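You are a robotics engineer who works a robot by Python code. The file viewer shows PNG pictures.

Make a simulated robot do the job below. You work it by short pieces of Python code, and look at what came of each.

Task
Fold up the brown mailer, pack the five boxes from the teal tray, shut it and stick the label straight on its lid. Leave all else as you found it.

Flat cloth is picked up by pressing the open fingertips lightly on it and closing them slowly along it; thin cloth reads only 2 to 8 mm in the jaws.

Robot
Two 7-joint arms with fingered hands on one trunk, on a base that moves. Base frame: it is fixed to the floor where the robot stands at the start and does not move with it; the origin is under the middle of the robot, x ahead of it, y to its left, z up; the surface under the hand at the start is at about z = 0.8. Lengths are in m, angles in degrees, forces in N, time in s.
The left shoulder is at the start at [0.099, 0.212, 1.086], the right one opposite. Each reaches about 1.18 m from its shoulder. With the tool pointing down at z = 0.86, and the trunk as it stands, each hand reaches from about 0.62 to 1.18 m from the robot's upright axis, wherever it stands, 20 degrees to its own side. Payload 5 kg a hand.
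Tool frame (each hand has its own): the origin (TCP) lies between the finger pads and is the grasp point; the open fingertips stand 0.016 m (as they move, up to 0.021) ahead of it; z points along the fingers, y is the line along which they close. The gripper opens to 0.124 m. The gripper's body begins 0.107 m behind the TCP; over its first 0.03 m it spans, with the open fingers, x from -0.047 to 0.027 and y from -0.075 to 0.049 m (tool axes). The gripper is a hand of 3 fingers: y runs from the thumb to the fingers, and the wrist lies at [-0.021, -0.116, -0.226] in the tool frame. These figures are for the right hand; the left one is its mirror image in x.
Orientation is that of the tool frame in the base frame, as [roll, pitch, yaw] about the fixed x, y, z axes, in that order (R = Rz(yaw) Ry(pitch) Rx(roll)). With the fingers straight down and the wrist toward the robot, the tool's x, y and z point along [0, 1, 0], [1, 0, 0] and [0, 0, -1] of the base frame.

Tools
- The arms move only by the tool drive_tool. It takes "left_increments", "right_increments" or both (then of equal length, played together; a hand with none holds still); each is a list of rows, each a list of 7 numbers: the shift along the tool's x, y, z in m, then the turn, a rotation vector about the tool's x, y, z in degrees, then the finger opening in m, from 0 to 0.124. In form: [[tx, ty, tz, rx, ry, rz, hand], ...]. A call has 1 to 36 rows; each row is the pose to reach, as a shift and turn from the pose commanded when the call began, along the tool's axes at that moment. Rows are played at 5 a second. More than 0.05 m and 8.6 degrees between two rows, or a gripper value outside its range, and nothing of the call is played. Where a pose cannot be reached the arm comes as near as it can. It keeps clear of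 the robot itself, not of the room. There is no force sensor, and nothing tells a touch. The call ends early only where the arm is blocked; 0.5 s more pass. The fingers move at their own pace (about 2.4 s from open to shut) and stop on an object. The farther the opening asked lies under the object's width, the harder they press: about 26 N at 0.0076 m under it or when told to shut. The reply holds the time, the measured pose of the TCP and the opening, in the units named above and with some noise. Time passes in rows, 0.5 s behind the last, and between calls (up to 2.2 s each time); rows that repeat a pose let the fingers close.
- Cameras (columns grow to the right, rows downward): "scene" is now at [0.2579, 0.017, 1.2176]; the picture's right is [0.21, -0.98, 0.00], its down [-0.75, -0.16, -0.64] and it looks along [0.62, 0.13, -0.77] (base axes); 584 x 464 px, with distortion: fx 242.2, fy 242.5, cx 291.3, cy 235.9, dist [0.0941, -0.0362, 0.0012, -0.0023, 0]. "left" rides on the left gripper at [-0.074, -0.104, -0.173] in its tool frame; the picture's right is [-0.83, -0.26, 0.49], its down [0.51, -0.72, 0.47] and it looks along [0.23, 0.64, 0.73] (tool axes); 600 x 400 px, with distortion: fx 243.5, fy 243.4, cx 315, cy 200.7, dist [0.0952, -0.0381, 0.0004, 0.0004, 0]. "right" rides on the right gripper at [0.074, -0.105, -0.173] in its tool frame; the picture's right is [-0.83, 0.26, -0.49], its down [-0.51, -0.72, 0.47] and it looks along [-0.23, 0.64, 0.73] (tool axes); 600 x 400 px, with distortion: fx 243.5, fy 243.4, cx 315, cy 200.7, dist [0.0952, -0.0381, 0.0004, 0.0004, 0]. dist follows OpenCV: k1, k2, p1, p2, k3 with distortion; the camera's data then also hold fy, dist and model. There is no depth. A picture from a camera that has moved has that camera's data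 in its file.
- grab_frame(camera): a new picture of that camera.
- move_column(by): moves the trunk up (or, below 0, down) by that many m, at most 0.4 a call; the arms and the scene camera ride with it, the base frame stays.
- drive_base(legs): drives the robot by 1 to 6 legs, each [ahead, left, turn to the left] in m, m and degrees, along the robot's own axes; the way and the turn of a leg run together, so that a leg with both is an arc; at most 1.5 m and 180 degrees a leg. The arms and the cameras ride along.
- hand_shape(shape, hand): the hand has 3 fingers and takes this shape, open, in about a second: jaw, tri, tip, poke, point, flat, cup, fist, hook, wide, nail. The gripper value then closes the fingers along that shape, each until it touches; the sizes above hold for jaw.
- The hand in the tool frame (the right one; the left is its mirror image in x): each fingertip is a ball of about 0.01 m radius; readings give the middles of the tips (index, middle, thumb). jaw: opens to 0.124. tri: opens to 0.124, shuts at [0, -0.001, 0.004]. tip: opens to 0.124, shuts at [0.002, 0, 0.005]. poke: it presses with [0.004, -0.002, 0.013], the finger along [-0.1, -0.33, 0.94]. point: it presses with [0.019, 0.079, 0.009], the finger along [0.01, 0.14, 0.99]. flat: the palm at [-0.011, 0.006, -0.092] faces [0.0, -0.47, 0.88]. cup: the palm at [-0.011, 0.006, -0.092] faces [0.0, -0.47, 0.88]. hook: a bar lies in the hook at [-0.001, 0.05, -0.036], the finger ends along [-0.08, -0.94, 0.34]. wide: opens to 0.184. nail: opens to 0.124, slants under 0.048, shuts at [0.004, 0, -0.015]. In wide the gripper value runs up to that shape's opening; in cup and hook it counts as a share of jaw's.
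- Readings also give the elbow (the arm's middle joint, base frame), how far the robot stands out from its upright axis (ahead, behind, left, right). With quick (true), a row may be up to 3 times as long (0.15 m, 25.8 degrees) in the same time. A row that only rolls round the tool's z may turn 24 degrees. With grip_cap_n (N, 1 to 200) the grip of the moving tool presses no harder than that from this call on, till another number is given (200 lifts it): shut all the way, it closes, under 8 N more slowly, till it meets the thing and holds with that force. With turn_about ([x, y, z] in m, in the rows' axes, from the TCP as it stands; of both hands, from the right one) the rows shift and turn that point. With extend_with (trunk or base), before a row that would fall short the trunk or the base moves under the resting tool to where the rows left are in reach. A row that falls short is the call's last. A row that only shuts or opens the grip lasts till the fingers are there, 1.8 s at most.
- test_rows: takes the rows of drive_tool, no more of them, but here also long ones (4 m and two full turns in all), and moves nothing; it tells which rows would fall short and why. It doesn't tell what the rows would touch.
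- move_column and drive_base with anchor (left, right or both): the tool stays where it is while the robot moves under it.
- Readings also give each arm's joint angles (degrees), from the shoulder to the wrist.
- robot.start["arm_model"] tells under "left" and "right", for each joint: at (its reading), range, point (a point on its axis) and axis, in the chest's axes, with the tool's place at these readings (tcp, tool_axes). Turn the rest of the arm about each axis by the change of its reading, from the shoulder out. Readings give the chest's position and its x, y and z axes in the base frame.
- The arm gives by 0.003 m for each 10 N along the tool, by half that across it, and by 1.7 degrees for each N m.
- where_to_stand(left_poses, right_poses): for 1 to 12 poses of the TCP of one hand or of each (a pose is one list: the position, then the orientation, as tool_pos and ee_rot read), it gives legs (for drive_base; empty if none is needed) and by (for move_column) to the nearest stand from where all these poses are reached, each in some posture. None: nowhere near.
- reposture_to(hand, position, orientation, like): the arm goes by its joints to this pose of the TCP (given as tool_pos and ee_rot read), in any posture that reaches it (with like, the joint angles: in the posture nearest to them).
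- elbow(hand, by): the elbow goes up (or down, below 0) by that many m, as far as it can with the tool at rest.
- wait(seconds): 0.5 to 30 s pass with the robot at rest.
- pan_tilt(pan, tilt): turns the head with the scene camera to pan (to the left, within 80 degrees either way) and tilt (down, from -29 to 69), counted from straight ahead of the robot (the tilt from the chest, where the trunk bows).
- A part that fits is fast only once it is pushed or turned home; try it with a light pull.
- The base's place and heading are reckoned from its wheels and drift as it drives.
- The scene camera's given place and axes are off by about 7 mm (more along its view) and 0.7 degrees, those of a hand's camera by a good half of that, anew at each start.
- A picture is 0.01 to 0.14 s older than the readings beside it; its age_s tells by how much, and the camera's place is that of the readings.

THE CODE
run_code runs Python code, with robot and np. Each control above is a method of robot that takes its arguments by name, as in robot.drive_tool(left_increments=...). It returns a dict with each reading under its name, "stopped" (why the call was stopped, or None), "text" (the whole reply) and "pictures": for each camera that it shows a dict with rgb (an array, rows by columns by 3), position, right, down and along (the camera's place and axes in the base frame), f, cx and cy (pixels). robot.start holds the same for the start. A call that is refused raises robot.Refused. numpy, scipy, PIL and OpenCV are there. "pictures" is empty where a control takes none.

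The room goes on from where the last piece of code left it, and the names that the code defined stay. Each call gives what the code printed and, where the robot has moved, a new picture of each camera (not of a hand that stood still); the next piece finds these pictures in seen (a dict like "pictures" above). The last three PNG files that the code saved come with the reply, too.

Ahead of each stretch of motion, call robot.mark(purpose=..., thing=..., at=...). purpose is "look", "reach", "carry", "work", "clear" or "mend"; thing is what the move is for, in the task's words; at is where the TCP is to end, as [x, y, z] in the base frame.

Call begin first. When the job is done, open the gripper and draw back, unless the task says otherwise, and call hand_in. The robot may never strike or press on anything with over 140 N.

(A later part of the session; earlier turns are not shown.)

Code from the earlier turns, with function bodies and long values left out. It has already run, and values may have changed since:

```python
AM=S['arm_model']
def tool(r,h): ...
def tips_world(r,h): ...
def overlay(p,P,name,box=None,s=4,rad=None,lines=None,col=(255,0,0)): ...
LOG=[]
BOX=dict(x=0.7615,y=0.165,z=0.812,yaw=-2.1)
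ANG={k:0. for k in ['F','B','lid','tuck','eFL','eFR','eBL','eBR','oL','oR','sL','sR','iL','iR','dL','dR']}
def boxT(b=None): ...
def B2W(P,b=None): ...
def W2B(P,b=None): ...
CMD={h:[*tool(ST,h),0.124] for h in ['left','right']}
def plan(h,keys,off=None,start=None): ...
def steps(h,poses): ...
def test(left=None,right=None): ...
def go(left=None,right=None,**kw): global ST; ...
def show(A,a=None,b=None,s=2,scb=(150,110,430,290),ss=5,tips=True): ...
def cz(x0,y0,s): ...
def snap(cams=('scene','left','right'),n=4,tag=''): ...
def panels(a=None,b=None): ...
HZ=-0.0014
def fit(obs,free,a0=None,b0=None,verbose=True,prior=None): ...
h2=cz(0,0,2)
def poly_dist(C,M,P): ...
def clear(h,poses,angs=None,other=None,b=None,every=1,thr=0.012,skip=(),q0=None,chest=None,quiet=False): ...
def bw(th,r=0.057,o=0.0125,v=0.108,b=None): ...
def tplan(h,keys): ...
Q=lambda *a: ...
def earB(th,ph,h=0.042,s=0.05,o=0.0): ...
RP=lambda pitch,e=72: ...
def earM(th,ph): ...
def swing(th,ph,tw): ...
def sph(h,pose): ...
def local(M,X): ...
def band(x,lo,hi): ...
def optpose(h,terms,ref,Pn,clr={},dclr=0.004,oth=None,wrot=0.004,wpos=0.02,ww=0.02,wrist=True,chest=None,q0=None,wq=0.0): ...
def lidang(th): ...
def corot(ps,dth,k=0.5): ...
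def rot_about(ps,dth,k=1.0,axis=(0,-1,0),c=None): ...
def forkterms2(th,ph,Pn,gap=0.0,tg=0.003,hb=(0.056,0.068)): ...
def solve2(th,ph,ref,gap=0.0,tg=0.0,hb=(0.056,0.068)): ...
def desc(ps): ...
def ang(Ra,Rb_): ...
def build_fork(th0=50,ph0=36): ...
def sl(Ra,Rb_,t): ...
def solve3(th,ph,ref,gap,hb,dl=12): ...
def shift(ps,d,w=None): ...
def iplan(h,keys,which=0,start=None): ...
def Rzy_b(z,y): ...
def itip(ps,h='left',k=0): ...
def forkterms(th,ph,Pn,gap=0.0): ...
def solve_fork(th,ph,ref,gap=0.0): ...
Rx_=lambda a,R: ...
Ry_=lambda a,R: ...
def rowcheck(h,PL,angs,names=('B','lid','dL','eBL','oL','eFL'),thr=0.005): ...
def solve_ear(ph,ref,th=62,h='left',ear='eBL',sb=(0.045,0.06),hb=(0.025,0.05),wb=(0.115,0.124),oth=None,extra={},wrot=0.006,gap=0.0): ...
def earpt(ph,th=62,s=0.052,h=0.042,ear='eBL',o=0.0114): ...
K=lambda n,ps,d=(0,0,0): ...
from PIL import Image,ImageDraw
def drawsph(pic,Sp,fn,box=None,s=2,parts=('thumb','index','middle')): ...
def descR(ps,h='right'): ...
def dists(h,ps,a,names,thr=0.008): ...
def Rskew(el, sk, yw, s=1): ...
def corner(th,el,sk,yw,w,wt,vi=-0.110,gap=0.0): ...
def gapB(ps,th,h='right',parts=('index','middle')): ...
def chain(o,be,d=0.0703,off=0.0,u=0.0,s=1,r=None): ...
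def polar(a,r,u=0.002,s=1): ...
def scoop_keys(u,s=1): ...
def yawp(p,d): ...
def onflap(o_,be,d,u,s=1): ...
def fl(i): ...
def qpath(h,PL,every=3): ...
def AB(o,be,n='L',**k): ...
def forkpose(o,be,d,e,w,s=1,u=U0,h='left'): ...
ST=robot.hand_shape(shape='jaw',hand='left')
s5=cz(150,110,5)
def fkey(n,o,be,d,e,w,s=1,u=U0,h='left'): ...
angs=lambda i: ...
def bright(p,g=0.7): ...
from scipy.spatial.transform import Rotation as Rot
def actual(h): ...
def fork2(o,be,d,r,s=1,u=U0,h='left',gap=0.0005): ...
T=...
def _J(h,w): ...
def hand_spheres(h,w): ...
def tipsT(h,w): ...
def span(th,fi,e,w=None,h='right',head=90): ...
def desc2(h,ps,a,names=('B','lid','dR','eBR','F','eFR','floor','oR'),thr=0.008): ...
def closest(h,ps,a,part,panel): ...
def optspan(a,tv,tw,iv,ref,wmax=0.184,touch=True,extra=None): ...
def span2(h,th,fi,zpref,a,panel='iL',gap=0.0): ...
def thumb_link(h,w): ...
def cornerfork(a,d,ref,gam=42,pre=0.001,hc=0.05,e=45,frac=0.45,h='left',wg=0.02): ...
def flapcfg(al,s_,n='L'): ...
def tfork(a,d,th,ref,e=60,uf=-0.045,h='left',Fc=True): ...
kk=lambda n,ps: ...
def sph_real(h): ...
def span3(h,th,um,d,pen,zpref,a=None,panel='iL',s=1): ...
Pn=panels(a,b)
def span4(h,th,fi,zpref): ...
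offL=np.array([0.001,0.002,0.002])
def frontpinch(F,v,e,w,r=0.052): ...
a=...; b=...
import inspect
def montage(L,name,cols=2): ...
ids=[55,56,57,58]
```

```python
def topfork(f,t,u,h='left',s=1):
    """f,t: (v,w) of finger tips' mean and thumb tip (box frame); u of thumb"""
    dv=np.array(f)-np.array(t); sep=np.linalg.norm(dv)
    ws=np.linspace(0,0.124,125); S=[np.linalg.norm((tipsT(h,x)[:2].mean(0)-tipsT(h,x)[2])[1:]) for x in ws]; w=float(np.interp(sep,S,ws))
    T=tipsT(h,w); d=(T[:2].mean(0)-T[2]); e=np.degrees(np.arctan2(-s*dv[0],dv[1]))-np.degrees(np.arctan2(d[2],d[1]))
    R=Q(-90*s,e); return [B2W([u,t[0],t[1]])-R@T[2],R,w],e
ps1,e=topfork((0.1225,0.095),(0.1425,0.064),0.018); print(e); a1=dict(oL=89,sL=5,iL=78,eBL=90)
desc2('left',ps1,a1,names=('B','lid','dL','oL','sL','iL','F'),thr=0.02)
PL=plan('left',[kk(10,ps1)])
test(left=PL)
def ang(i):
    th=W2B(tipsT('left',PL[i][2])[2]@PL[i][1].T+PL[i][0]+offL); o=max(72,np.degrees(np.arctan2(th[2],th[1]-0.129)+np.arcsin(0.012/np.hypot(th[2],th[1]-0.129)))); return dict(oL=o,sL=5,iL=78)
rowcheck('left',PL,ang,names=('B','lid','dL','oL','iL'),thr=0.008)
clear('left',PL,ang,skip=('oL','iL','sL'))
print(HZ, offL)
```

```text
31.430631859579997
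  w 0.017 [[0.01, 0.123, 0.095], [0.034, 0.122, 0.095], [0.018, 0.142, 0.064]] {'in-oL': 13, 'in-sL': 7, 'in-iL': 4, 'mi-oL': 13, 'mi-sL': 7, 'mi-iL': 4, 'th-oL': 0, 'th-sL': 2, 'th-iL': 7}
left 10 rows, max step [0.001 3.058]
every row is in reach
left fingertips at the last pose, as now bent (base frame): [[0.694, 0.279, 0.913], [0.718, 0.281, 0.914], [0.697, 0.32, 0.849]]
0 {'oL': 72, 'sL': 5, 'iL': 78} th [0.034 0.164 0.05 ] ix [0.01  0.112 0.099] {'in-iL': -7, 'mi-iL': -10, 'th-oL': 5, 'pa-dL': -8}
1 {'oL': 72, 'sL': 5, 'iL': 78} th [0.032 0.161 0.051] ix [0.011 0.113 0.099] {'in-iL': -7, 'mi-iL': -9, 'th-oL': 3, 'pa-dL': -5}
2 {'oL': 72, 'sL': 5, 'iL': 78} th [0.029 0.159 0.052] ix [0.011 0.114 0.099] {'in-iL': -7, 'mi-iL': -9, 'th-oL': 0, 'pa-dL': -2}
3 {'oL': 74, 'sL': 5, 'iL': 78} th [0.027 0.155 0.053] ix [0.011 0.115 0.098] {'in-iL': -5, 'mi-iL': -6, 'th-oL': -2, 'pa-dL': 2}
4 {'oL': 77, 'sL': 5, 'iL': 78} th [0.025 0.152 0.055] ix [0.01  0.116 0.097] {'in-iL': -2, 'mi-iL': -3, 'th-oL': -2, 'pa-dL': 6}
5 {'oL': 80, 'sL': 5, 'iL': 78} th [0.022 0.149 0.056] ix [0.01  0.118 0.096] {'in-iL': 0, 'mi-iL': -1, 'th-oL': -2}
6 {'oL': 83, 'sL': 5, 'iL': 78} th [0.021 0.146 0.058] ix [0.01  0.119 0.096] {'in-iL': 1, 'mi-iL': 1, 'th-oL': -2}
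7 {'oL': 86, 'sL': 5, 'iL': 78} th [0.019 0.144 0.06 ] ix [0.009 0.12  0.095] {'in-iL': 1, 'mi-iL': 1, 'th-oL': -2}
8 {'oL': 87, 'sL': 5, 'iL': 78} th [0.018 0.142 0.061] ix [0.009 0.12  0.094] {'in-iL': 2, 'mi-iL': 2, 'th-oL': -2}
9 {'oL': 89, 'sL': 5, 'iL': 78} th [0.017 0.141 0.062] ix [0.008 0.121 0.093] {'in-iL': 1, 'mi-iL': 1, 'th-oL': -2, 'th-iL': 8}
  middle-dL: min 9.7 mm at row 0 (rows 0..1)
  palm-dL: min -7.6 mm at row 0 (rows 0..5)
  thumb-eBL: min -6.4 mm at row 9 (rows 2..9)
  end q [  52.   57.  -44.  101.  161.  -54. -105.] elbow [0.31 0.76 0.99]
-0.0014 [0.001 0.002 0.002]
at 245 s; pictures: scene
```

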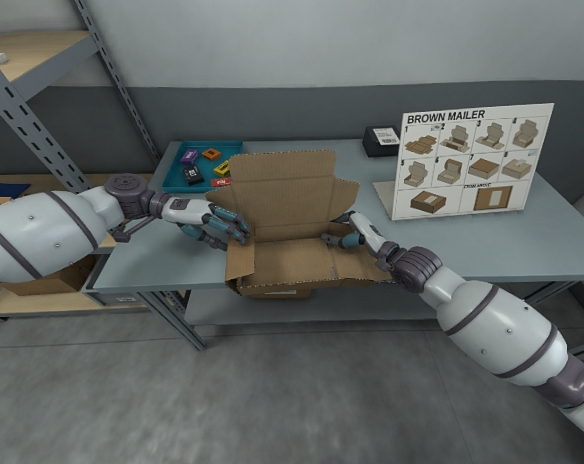

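```python
robot.mark(purpose='work',thing='left side wall of the brown mailer',at=[float(x) for x in PL[-1][0]])
go(left=PL)
A62=snap(tag='top fork')
print(W2B(tips_world(ST,'left')+offL).round(4).tolist(), ST['left_fingertips'])
show(A62,a1)
```

```text
left pos [0.6984 0.305  0.8853] err mm [0.2 2.9 2.6] rot err [-0.   0.1  0.3] w 0.0353 jaw q [  47.   54.  -36.  101.  155.  -55. -100.] elb [0.3  0.75 0.96]
right pos [0.7834 0.0579 0.8205] err mm [2.  0.9 3.2] rot err [ 0.2  0.9 -0.3] w 0.0039 jaw q [ 38.  47. -34. 113.  36. -14.  55.] elb [ 0.26 -0.39  0.9 ]
t 247.7 stopped None
["left joints allow a turn about the tool's z of: [120.0, -80.0]"]
[[0.0105, 0.1227, 0.1041], [0.0342, 0.1219, 0.1063], [0.0177, 0.1495, 0.0622]] [[-0.0081, 0.0251, 0.0037], [0.0156, 0.0275, 0.0033], [-0.0007, -0.0246, 0.0027]]
at 249 s; pictures: scene, left, a.png, b.png, c.png
```

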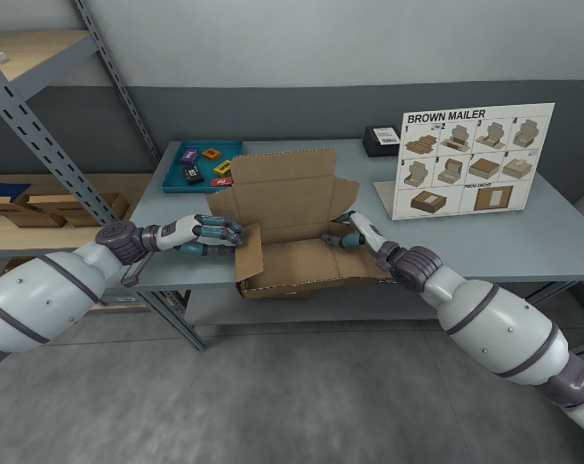

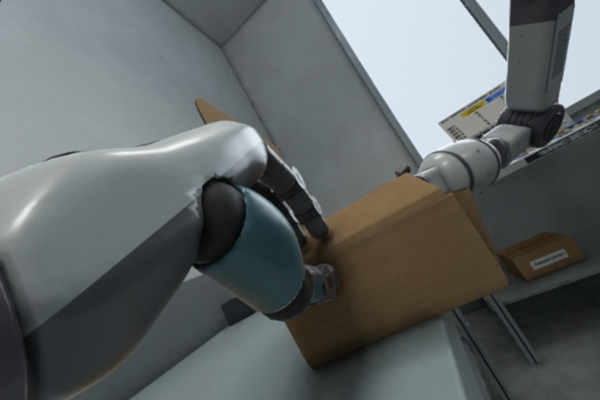

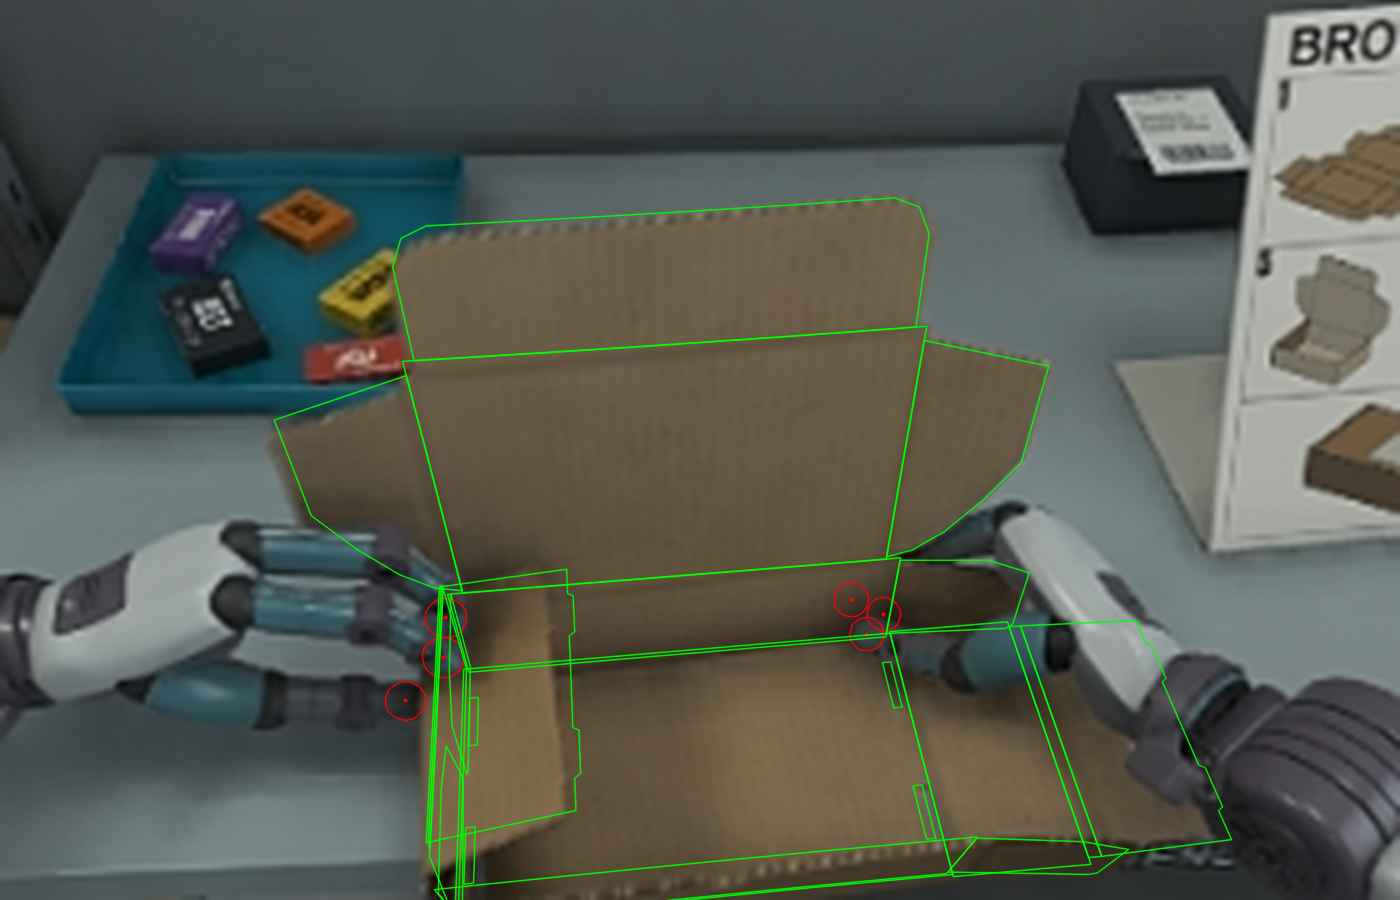

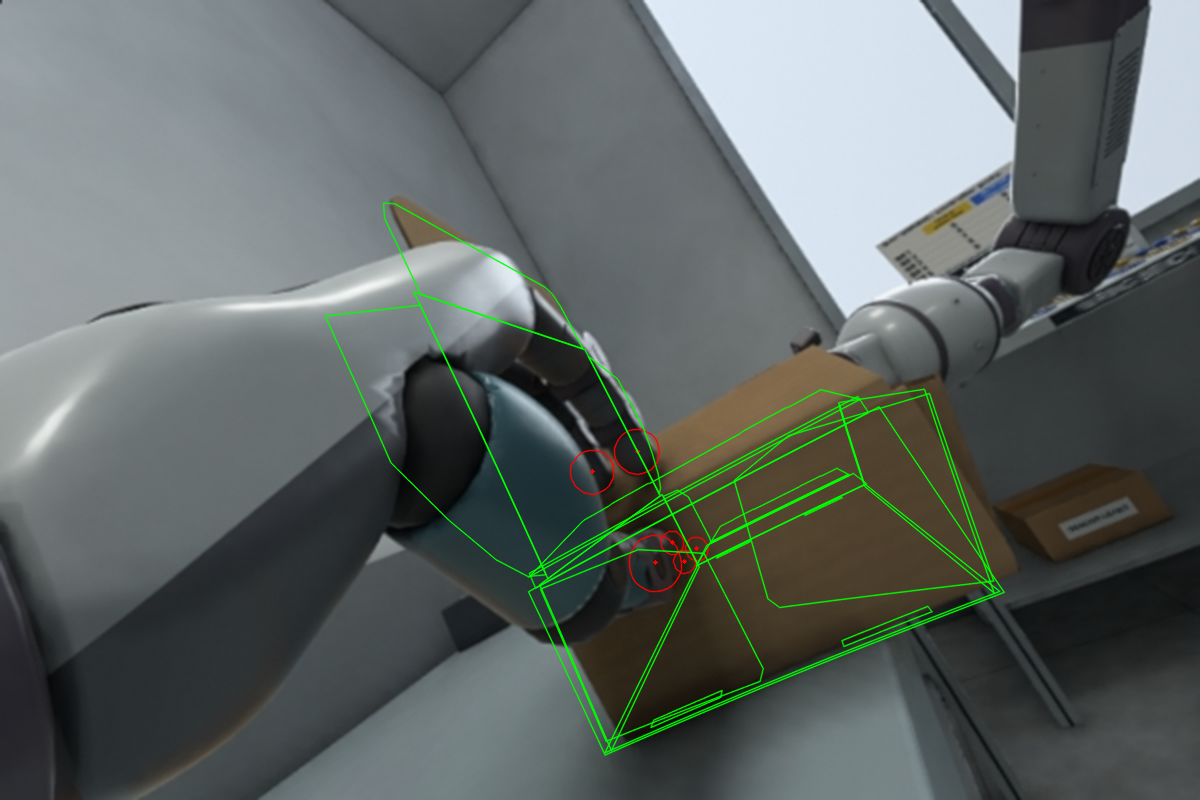

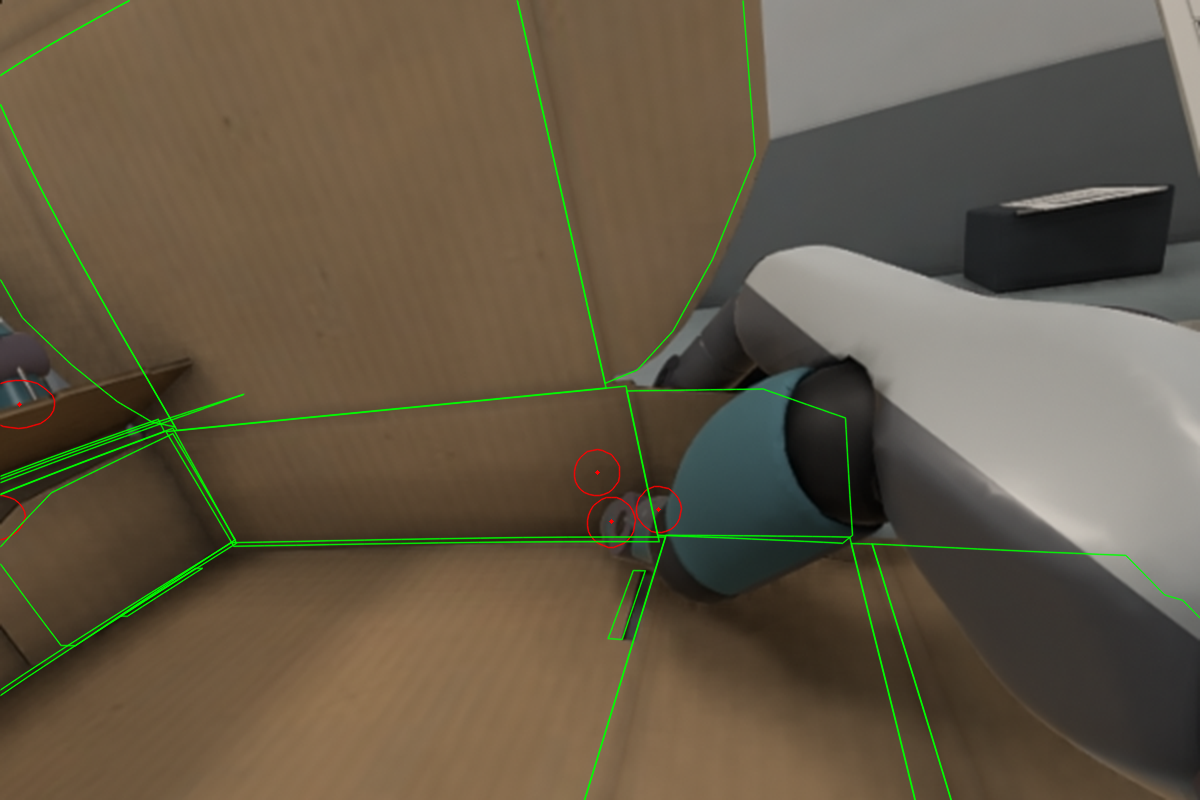

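```python
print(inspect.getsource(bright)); print(s5,h2,cz)
overlay(A62['scene'],None,'a.png',(150,110,430,310),5)
overlay(A62['left'],None,'b.png',(260,140,540,400),4)
im=overlay(A62['right'],None,None,(0,150,150,400),5); Image.fromarray(np.clip(im*2.2,0,255).astype(np.uint8)).save('c.png')
print(s5((0,0)),h2((0,0)),cz(260,140,4)((0,0)))
```

```text
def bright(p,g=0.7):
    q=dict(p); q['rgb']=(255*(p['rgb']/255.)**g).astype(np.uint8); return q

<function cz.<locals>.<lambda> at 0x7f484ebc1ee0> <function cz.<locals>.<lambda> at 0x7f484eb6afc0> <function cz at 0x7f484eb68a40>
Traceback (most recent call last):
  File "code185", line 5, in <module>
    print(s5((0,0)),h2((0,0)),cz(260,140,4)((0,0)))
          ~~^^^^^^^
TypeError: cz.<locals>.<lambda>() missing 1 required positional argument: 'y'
at 249 s; pictures: a.png, b.png, c.png
```

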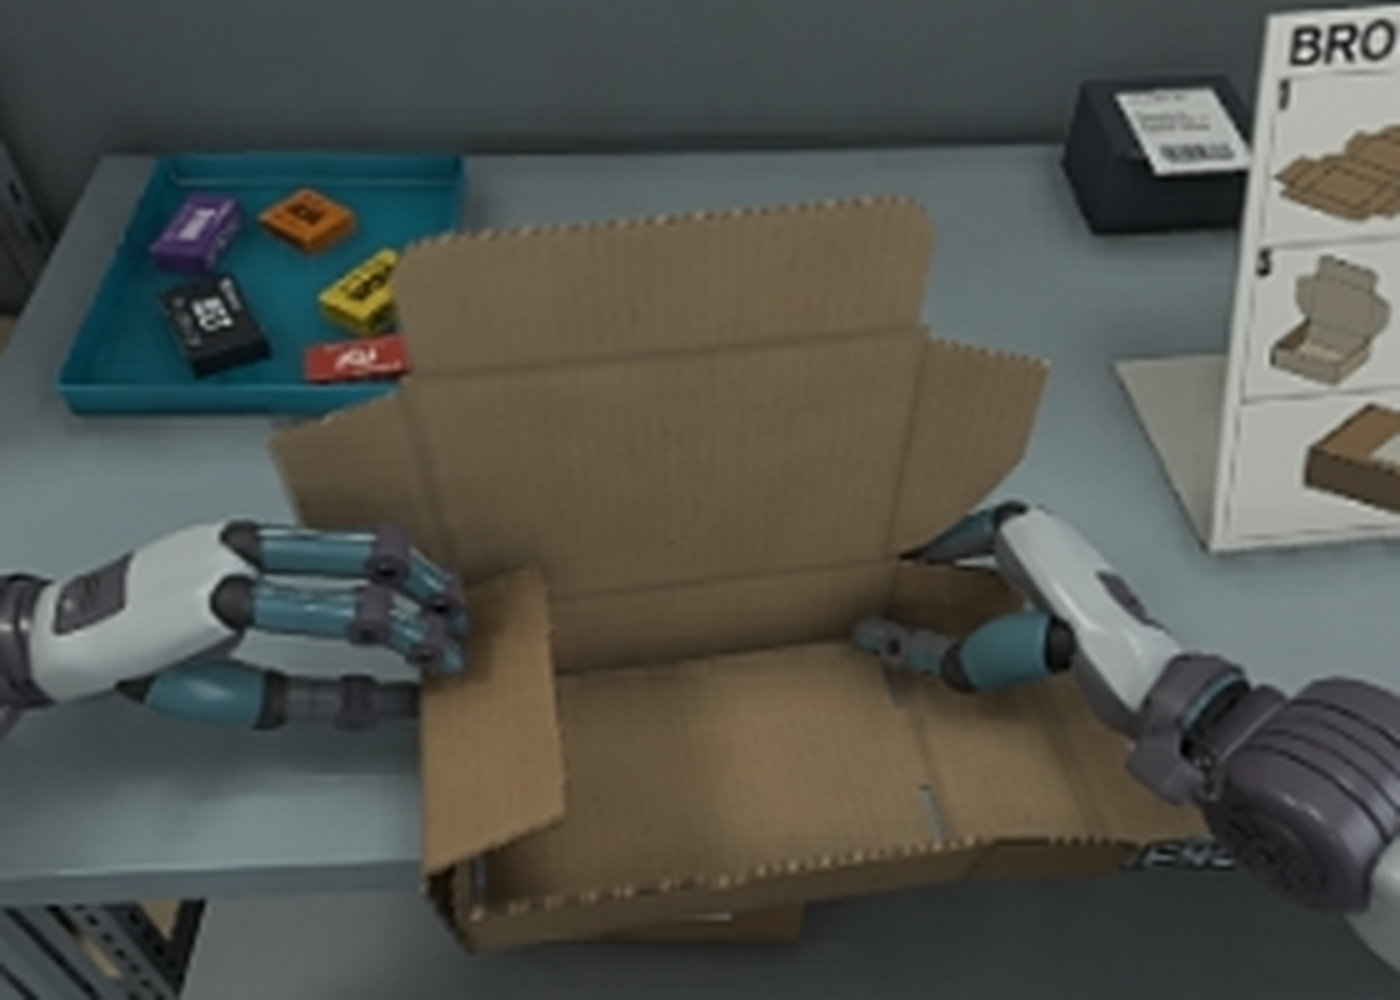

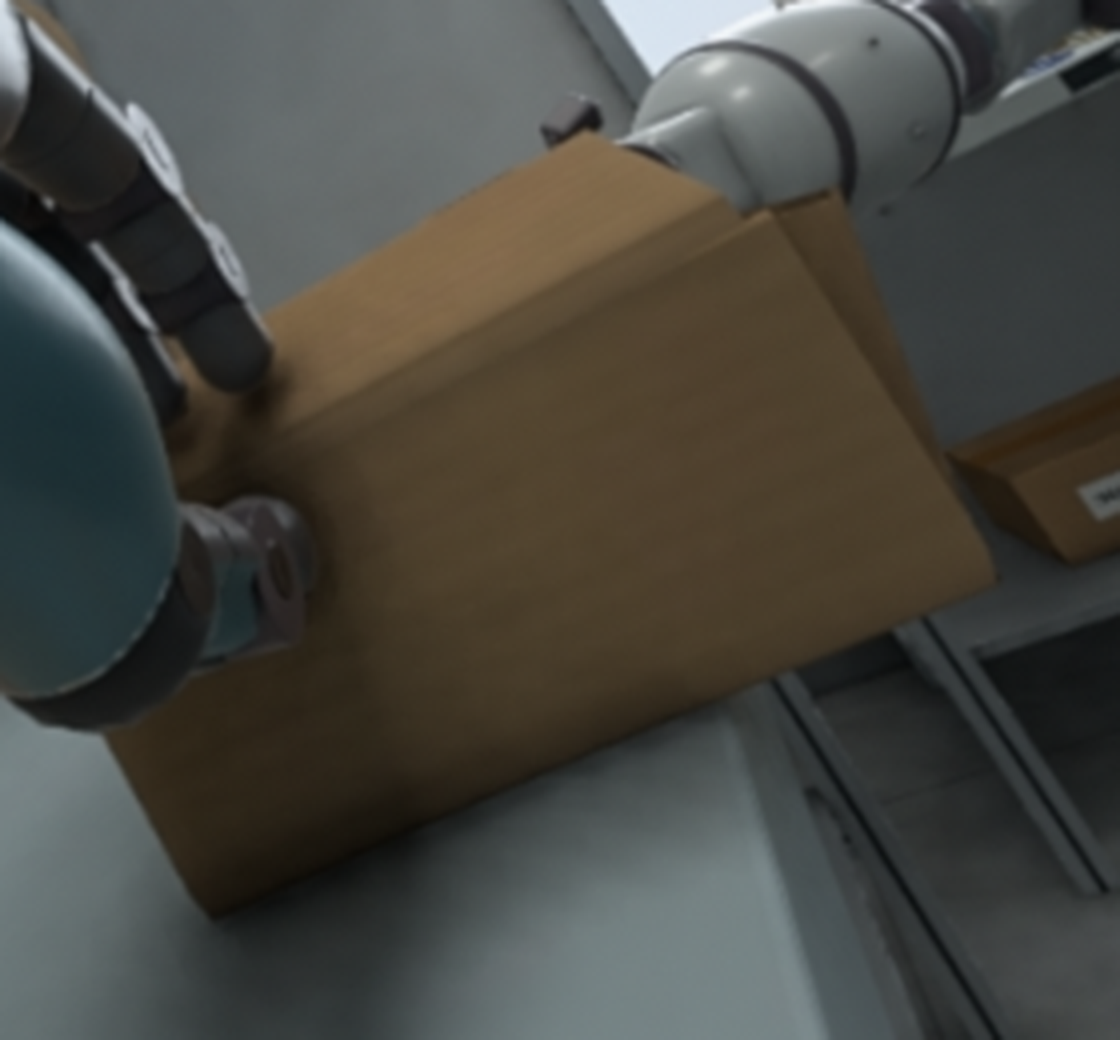

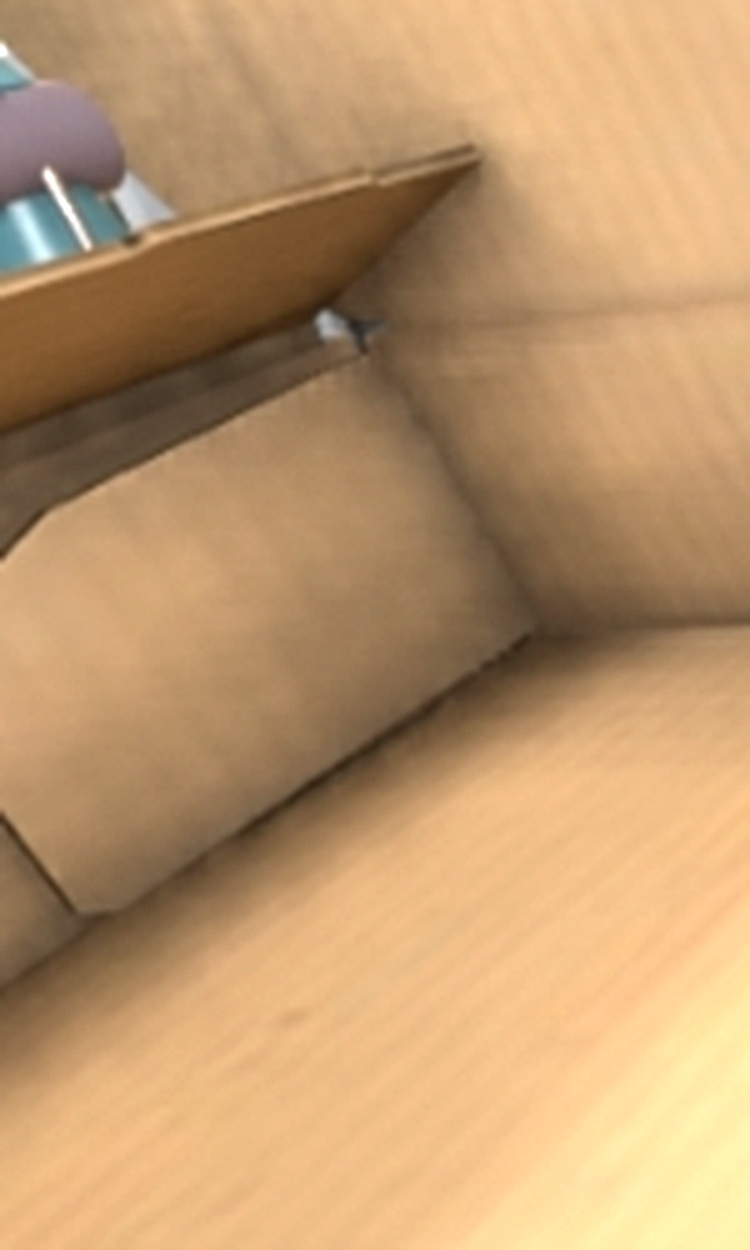

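```python
S,Lc,Rc=A62['scene'],A62['left'],A62['right']; l4=cz(260,140,4); r5=cz(0,150,5)
obs=[(S,'dL',(.286,.181),s5(272,440)),(S,'dR',(.286,-.181),s5(1048,363)),(S,'lid',(.315,.118),s5(405,378)),(S,'lid',(.315,-.118),s5(921,327)),
(S,'iL',(-.0757,.2793,-.0014),s5(563,822)),(S,'iL',(.0757,.2793,-.0014),s5(540,568)),(S,'oL',(-.083,.202,-.0014),s5(428,878)),(S,'F',(-.155,.1262,-.0014),s5(470,918)),(S,'floor',(-.0265,-.1225),s5(926,785)),
(Lc,'oL',(.083,.129,-.0028),l4(213,918)),(Lc,'oL',(-.083,.129,-.0028),l4(997,580)),(Lc,'oL',(-.083,.202,-.0028),l4(770,210)),(Lc,'sL',(-.079,.209,-.0028),l4(725,198)),(Lc,'iL',(-.0757,.2793,-.0028),l4(585,131)),(Lc,'F',(-.155,.1262,-.0028),l4(836,187)),
(Rc,'iL',(.0757,.2793,-.0014),r5(478,152)),(Rc,'floor',(.0804,.1248),r5(535,633))]
a,b=fit(obs,['x','y','yaw','z','pitch','roll','B','F','oL','sL','iL','lid'],a0=dict(oL=85,sL=5,iL=70))
a,b=fit(obs,['x','y','yaw','B','F','oL','sL','iL','lid'],a0=dict(oL=85,sL=5,iL=70))
print(W2B(tips_world(ST,'left'),b).round(4).tolist())
Pn=panels(a,b); T=tips_world(ST,'left'); print([ (poly_dist(T,*Pn[n])).round(4) for n in ('oL','iL')])
show(A62,a,b)
```

```text
Traceback (most recent call last):
  File "code186", line 6, in <module>
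    a,b=fit(obs,['x','y','yaw','z','pitch','roll','B','F','oL','sL','iL','lid'],a0=dict(oL=85,sL=5,iL=70))
        ~~~^^^^^^^^^^^^^^^^^^^^^^^^^^^^^^^^^^^^^^^^^^^^^^^^^^^^^^^^^^^^^^^^^^^^^^^^^^^^^^^^^^^^^^^^^^^^^^^
  File "code18", line 21, in fit
    s=least_squares(res,np.zeros(len(free)),loss='soft_l1'); a,b=un(s.x)
  File "code18", line 17, in res
    if c.ndim==1: o+=list(proj(p,X)[0]-uv)
                          ~~~~^^^^^
  File "code2", line 17, in proj
    c=(P-np.array(p['position']))@Rc(p).T
                                  ~~^^^
TypeError: 'dict' object is not callable
at 249 s; pictures: none, as the robot has not moved
```

```python
import linecache
cR=Rc; cS=S; cL=Lc
def Rc(p):
    R=np.array([p['right'],p['down'],p['along']],float)
    u,_,v=np.linalg.svd(R); return u@v
a,b=fit(obs,['x','y','yaw','z','pitch','roll','B','F','oL','sL','iL','lid'],a0=dict(oL=85,sL=5,iL=70))
a,b=fit(obs,['x','y','yaw','B','F','oL','sL','iL','lid'],a0=dict(oL=85,sL=5,iL=70))
print(W2B(tips_world(ST,'left'),b).round(4).tolist())
Pn=panels(a,b); T=tips_world(ST,'left'); print([ (poly_dist(T,*Pn[n])).round(4) for n in ('oL','iL')])
show(A62,a,b)
```

```text
{'x': (np.float64(0.6907), np.float64(1.4)), 'y': (np.float64(0.1604), np.float64(1.3)), 'yaw': (np.float64(8.2318), np.float64(0.6)), 'z': (np.float64(0.8053), np.float64(1.4)), 'pitch': (np.float64(0.0576), np.float64(0.3)), 'roll': (np.float64(-0.2535), np.float64(0.6)), 'B': (np.float64(79.7), np.float64(8.7)), 'F': (np.float64(77.7), np.float64(0.8)), 'oL': (np.float64(83.5), np.float64(1.7)), 'sL': (np.float64(7.3), np.float64(16.5)), 'iL': (np.float64(67.3), np.float64(15.7)), 'lid': (np.float64(18.2), np.float64(11.6))}
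res [0.7 1.  0.4 1.9 4.  2.5 0.8 4.5 1.5 2.1 2.1 1.8 0.9 0.4 0.7 0.7 1.6]
{'x': (np.float64(0.6918), np.float64(1.3)), 'y': (np.float64(0.1599), np.float64(1.2)), 'yaw': (np.float64(8.8558), np.float64(0.5)), 'B': (np.float64(87.8), np.float64(12.1)), 'F': (np.float64(78.1), np.float64(1.0)), 'oL': (np.float64(84.1), np.float64(3.0)), 'sL': (np.float64(7.3), np.float64(31.4)), 'iL': (np.float64(64.7), np.float64(29.3)), 'lid': (np.float64(6.3), np.float64(17.4))}
res [0.9 1.  0.5 2.  4.3 2.6 1.8 3.7 1.6 3.8 3.3 4.2 2.2 0.8 2.  0.4 2.4]
[[0.02, 0.1266, 0.1021], [0.0436, 0.1244, 0.1043], [0.0287, 0.1529, 0.0602]]
[array([0.031 , 0.0338, 0.0161]), array([0.0165, 0.0177, 0.0231])]
at 249 s; pictures: a.png, b.png, c.png
```

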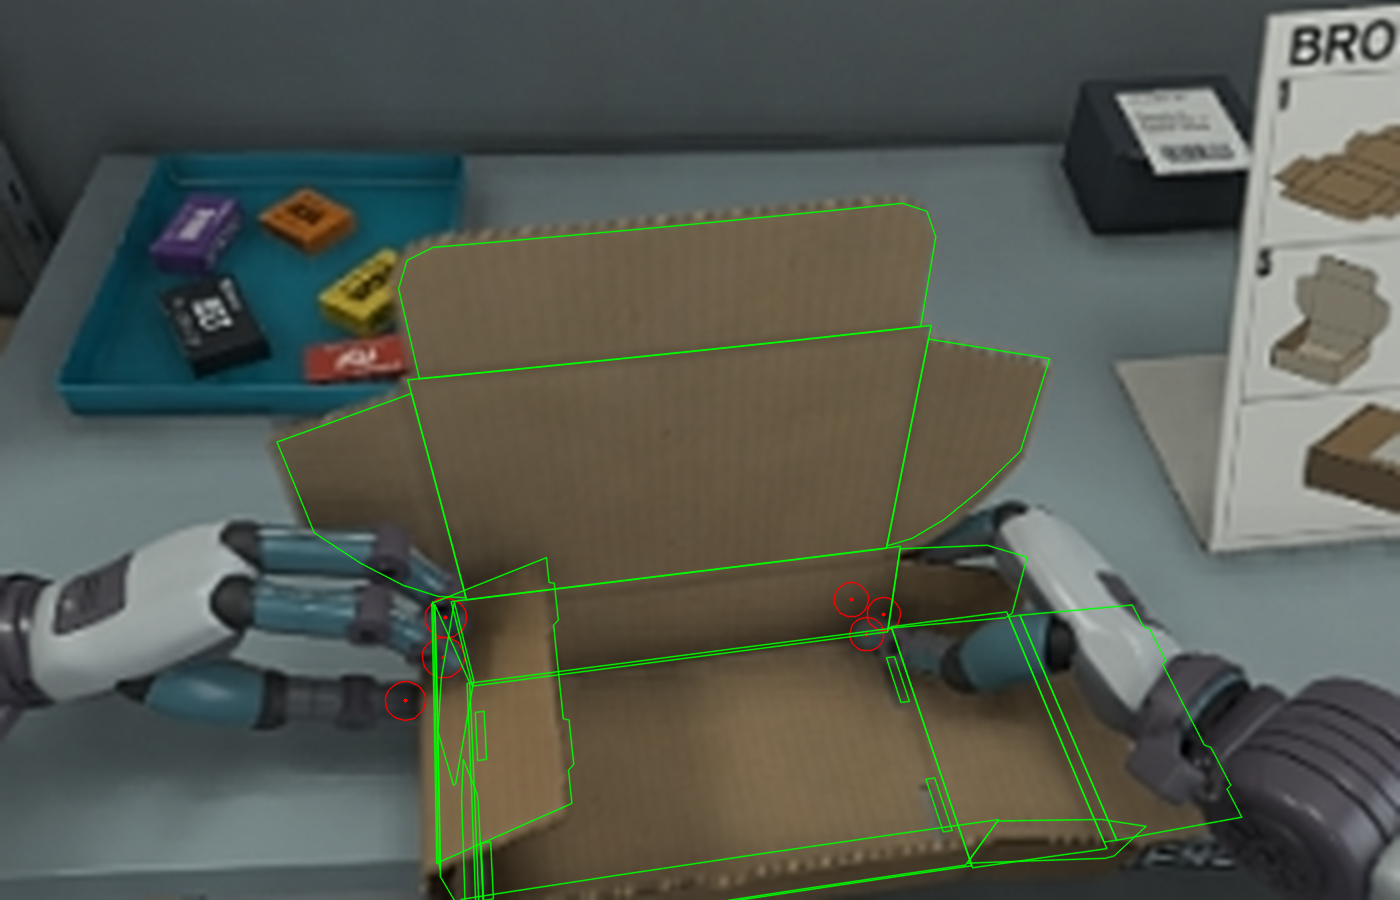

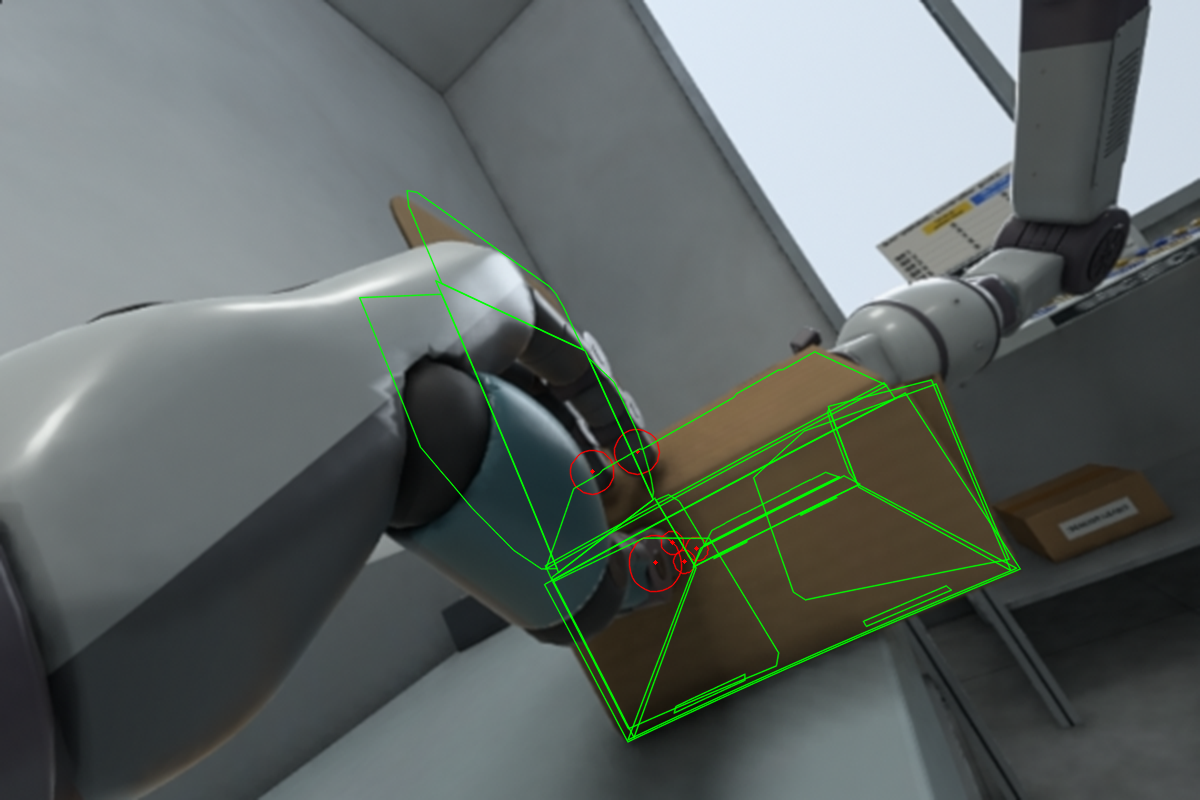

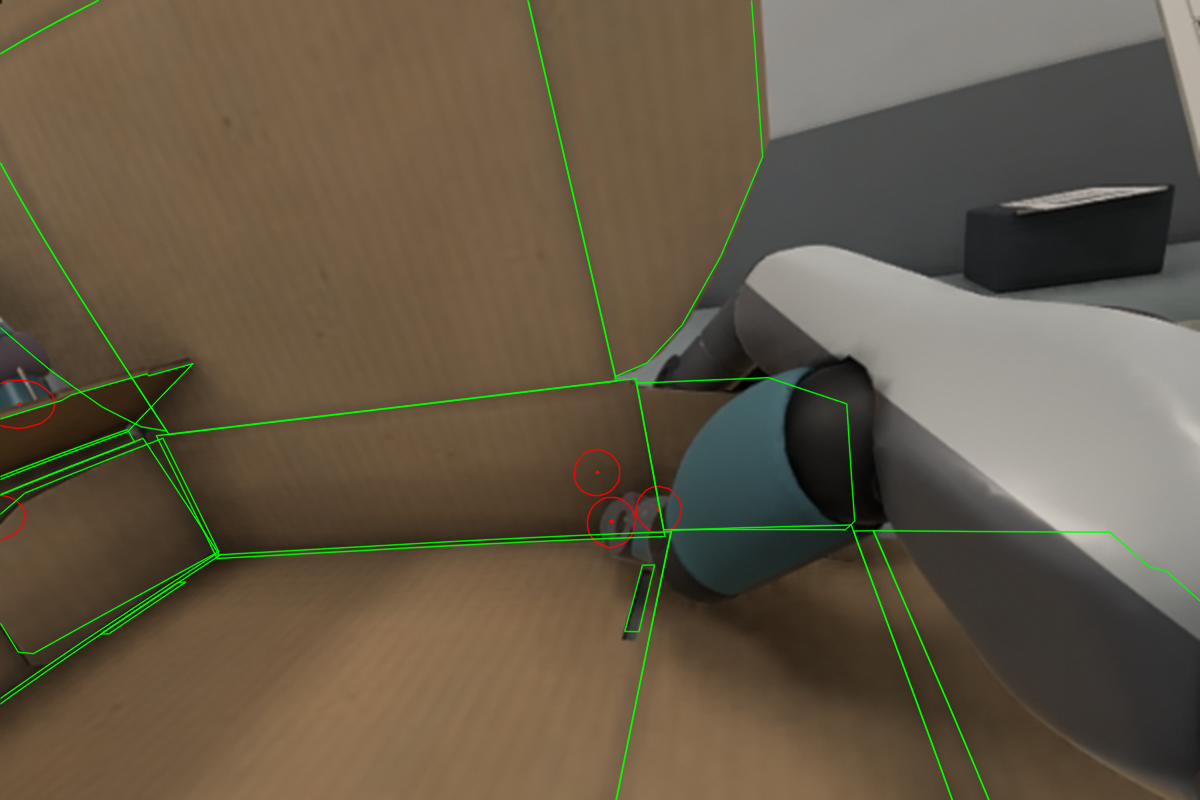

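```python
oL_=[o for o in obs if o[0] is cL]; oS_=[o for o in obs if o[0] is cS]
oL_.append((cL,'oL',((.083,.129,-.0028),(.083,.202,-.0028)),l4(103,735)))
oL_.append((cL,'iL',((-.0757,.2793,-.0028),(.0757,.2793,-.0028)),l4(400,243)))
aL,bL=fit(oL_,['x','y','yaw','z','F','oL','iL'],a0=dict(oL=85,sL=5,iL=70))
T=tips_world(ST,'left'); Pn=panels(aL,bL); print(W2B(T,bL).round(4).tolist(),[ (poly_dist(T,*Pn[n])).round(4) for n in ('oL','iL')])
aS,bS=fit(oS_,['x','y','yaw','B','F','oL','iL'],a0=dict(oL=85,sL=5,iL=70,lid=0))
Pn=panels(aS,bS); print(W2B(T,bS).round(4).tolist(),[ (poly_dist(T,*Pn[n])).round(4) for n in ('oL','iL')])
p,R=tool(ST,'left'); print(R.T@(np.array(A62['left_raw']['position'])-p), R.T@(np.array(cL['position'])-p))
```

```text
{'x': (np.float64(0.6904), np.float64(1.4)), 'y': (np.float64(0.1588), np.float64(1.1)), 'yaw': (np.float64(7.6798), np.float64(0.8)), 'z': (np.float64(0.8047), np.float64(0.5)), 'F': (np.float64(77.3), np.float64(0.6)), 'oL': (np.float64(82.0), np.float64(1.5)), 'iL': (np.float64(70.8), np.float64(1.8))}
res [1.5 0.8 2.6 0.2 0.7 0.2 0.5 0.8]
[[0.0189, 0.1278, 0.1001], [0.0426, 0.1262, 0.1023], [0.0271, 0.1544, 0.0582]] [array([0.0299, 0.0326, 0.0154]), array([0.0148, 0.0162, 0.0232])]
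{'x': (np.float64(0.6892), np.float64(2.6)), 'y': (np.float64(0.1612), np.float64(1.4)), 'yaw': (np.float64(8.627), np.float64(0.5)), 'B': (np.float64(91.5), np.float64(0.8)), 'F': (np.float64(73.9), np.float64(2.6)), 'oL': (np.float64(81.4), np.float64(1.8)), 'iL': (np.float64(76.3), np.float64(4.8))}
res [0.5 0.5 0.3 1.5 1.2 0.4 1.2 2.6 0.6]
[[0.0218, 0.1249, 0.1021], [0.0454, 0.1229, 0.1043], [0.0304, 0.1513, 0.0602]] [array([0.0334, 0.0362, 0.0114]), array([0.0172, 0.0188, 0.0193])]
[-0.0738 -0.1032 -0.1706] [-0.0669 -0.0972 -0.1688]
at 249 s; pictures: none, as the robot has not moved
```

```python
r=robot.grab_frame(camera='left'); print([k for k in r.keys()]); print(r['text'][:600])
P=np.array([robot.grab_frame(camera='left')['pictures']['left']['position'] for i in range(8)]); print(P.mean(0),P.std(0))
print(CMD['left'][0]+CMD['left'][1]@np.array([-0.074,-0.104,-0.173]))
P=np.array([robot.grab_frame(camera='right')['pictures']['right']['position'] for i in range(8)]); print(P.mean(0),P.std(0))
print(CMD['right'][0]+CMD['right'][1]@np.array([0.074,-0.105,-0.173]))
```

```text
['stopped', 'text', 'taken', 'pictures']
taken
[0.6037 0.4963 0.8858] [0. 0. 0.]
[0.6049 0.4958 0.8842]
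[ 0.6169 -0.0272  0.9293] [0. 0. 0.]
[ 0.6135 -0.0251  0.9245]
at 249 s; pictures: none, as the robot has not moved
```

```python
MOUNT={}
for h in('left','right'):
    Ms=[];ps=[]
    for A in LOG:
        if h+'_raw' in A:
            p,R=tool(A['st'],h); c=A[h+'_raw']; Ms.append(Rc(c)@R); ps.append(R.T@(np.array(c['position'])-p))
    M=Rot.from_matrix(np.array(Ms)).mean().as_matrix(); MOUNT[h]=(np.median(ps,0),M); print(h,len(ps),np.median(ps,0),np.std(ps,0),np.degrees((Rot.from_matrix(np.array(Ms))*Rot.from_matrix(M).inv()).magnitude()).mean())
def toolcam(A,h):
    c=A[h+'_raw']; m,M=MOUNT[h]; R=Rc(c).T@M; return np.array(c['position'])-R@m,R
def tipsA(A,h):
    p,R=toolcam(A,h); return np.array(A['st'][h+'_fingertips'])@R.T+p
def defl(A,h):
    p,R=toolcam(A,h); return (boxT()[:3,:3].T@(p-CMD[h][0])*1e3).round(1),Rot.from_matrix(R@CMD[h][1].T).as_rotvec(degrees=True).round(1)
print(defl(A62,'left'),defl(A62,'right'))
T=tipsA(A62,'left')
for a_,b_ in((aL,bL),(aS,bS)):
    Pn=panels(a_,b_); print(W2B(T,b_).round(4).tolist(),[ (poly_dist(T,*Pn[n])).round(4) for n in ('oL','iL')])
```

```text
left 63 [-0.0747 -0.104  -0.1727] [0.0008 0.0013 0.001 ] 0.15030060425102862
right 62 [ 0.073  -0.105  -0.1735] [0.0009 0.0011 0.001 ] 0.13961982477271848
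(array([1. , 0.4, 1.9]), array([0. , 0.1, 0.2])) (array([ 1.7, -0.8,  3.5]), array([ 0.4,  0.6, -0.1]))
[[0.0193, 0.1254, 0.0994], [0.043, 0.1237, 0.1017], [0.0275, 0.1519, 0.0576]] [array([0.0303, 0.033 , 0.0131]), array([0.0133, 0.0147, 0.0224])]
[[0.0221, 0.1225, 0.1014], [0.0458, 0.1204, 0.1036], [0.0308, 0.1489, 0.0595]] [array([0.0339, 0.0369, 0.0091]), array([0.0159, 0.0173, 0.0187])]
at 249 s; pictures: none, as the robot has not moved
```

```python
BOX.update(x=0.690,y=0.160,yaw=8.2); Bm=boxT()[:3,:3]; ANG.update(F=76,B=91.5,oL=82,sL=5,iL=73,eBL=90,eFL=92,lid=0)
offL=np.array([0.001,0.0005,0.002])
ps1,e=topfork((0.1235,0.0965),(0.1415,0.0685),0.022); print(e,ps1[2])
PL=plan('left',[kk(5,ps1)])
for p in PL: p[2]=ps1[2]
PL.append(list(PL[-1]))
print(steps('left',PL))
robot.mark(purpose='work',thing='left side wall of the brown mailer',at=[float(x) for x in PL[-1][0]])
go(left=PL)
A63=snap(tag='top fork 2')
print(W2B(tipsA(A63,'left')).round(4).tolist(), ST['left_fingertips'],defl(A63,'left'),defl(A63,'right'))
show(A63,a1,scb=(150,110,430,310))
```

```text
31.18588101755092 0.012877483361789099
(np.float64(0.002188974695273482), np.float64(0.6484516944711433))
left pos [0.6922 0.2987 0.8869] err mm [0.8 1.3 1.2] rot err [-0.1  0.1  0. ] w 0.0245 jaw q [ 40.  51. -27. 104. 148. -54. -94.] elb [0.27 0.73 0.93]
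right pos [0.7831 0.0577 0.8206] err mm [1.7 0.7 3.3] rot err [0.4 0.6 0. ] w 0.0034 jaw q [ 38.  48. -34. 113.  36. -14.  55.] elb [ 0.27 -0.39  0.91]
t 250.7 stopped None
["left joints allow a turn about the tool's z of: [120.0, -80.0]"]
[[0.0144, 0.1225, 0.0992], [0.0373, 0.1222, 0.1005], [0.0219, 0.1437, 0.0665]] [[-0.0077, 0.0194, 0.0044], [0.0152, 0.0207, 0.0041], [-0.0001, -0.0195, 0.0032]] (array([1.1, 0.5, 1.9]), array([-0.1,  0. ,  0.1])) (array([ 1.9, -1. ,  3.8]), array([ 0.4,  0.7, -0.1]))
at 251 s; pictures: scene, left, a.png, b.png, c.png
```

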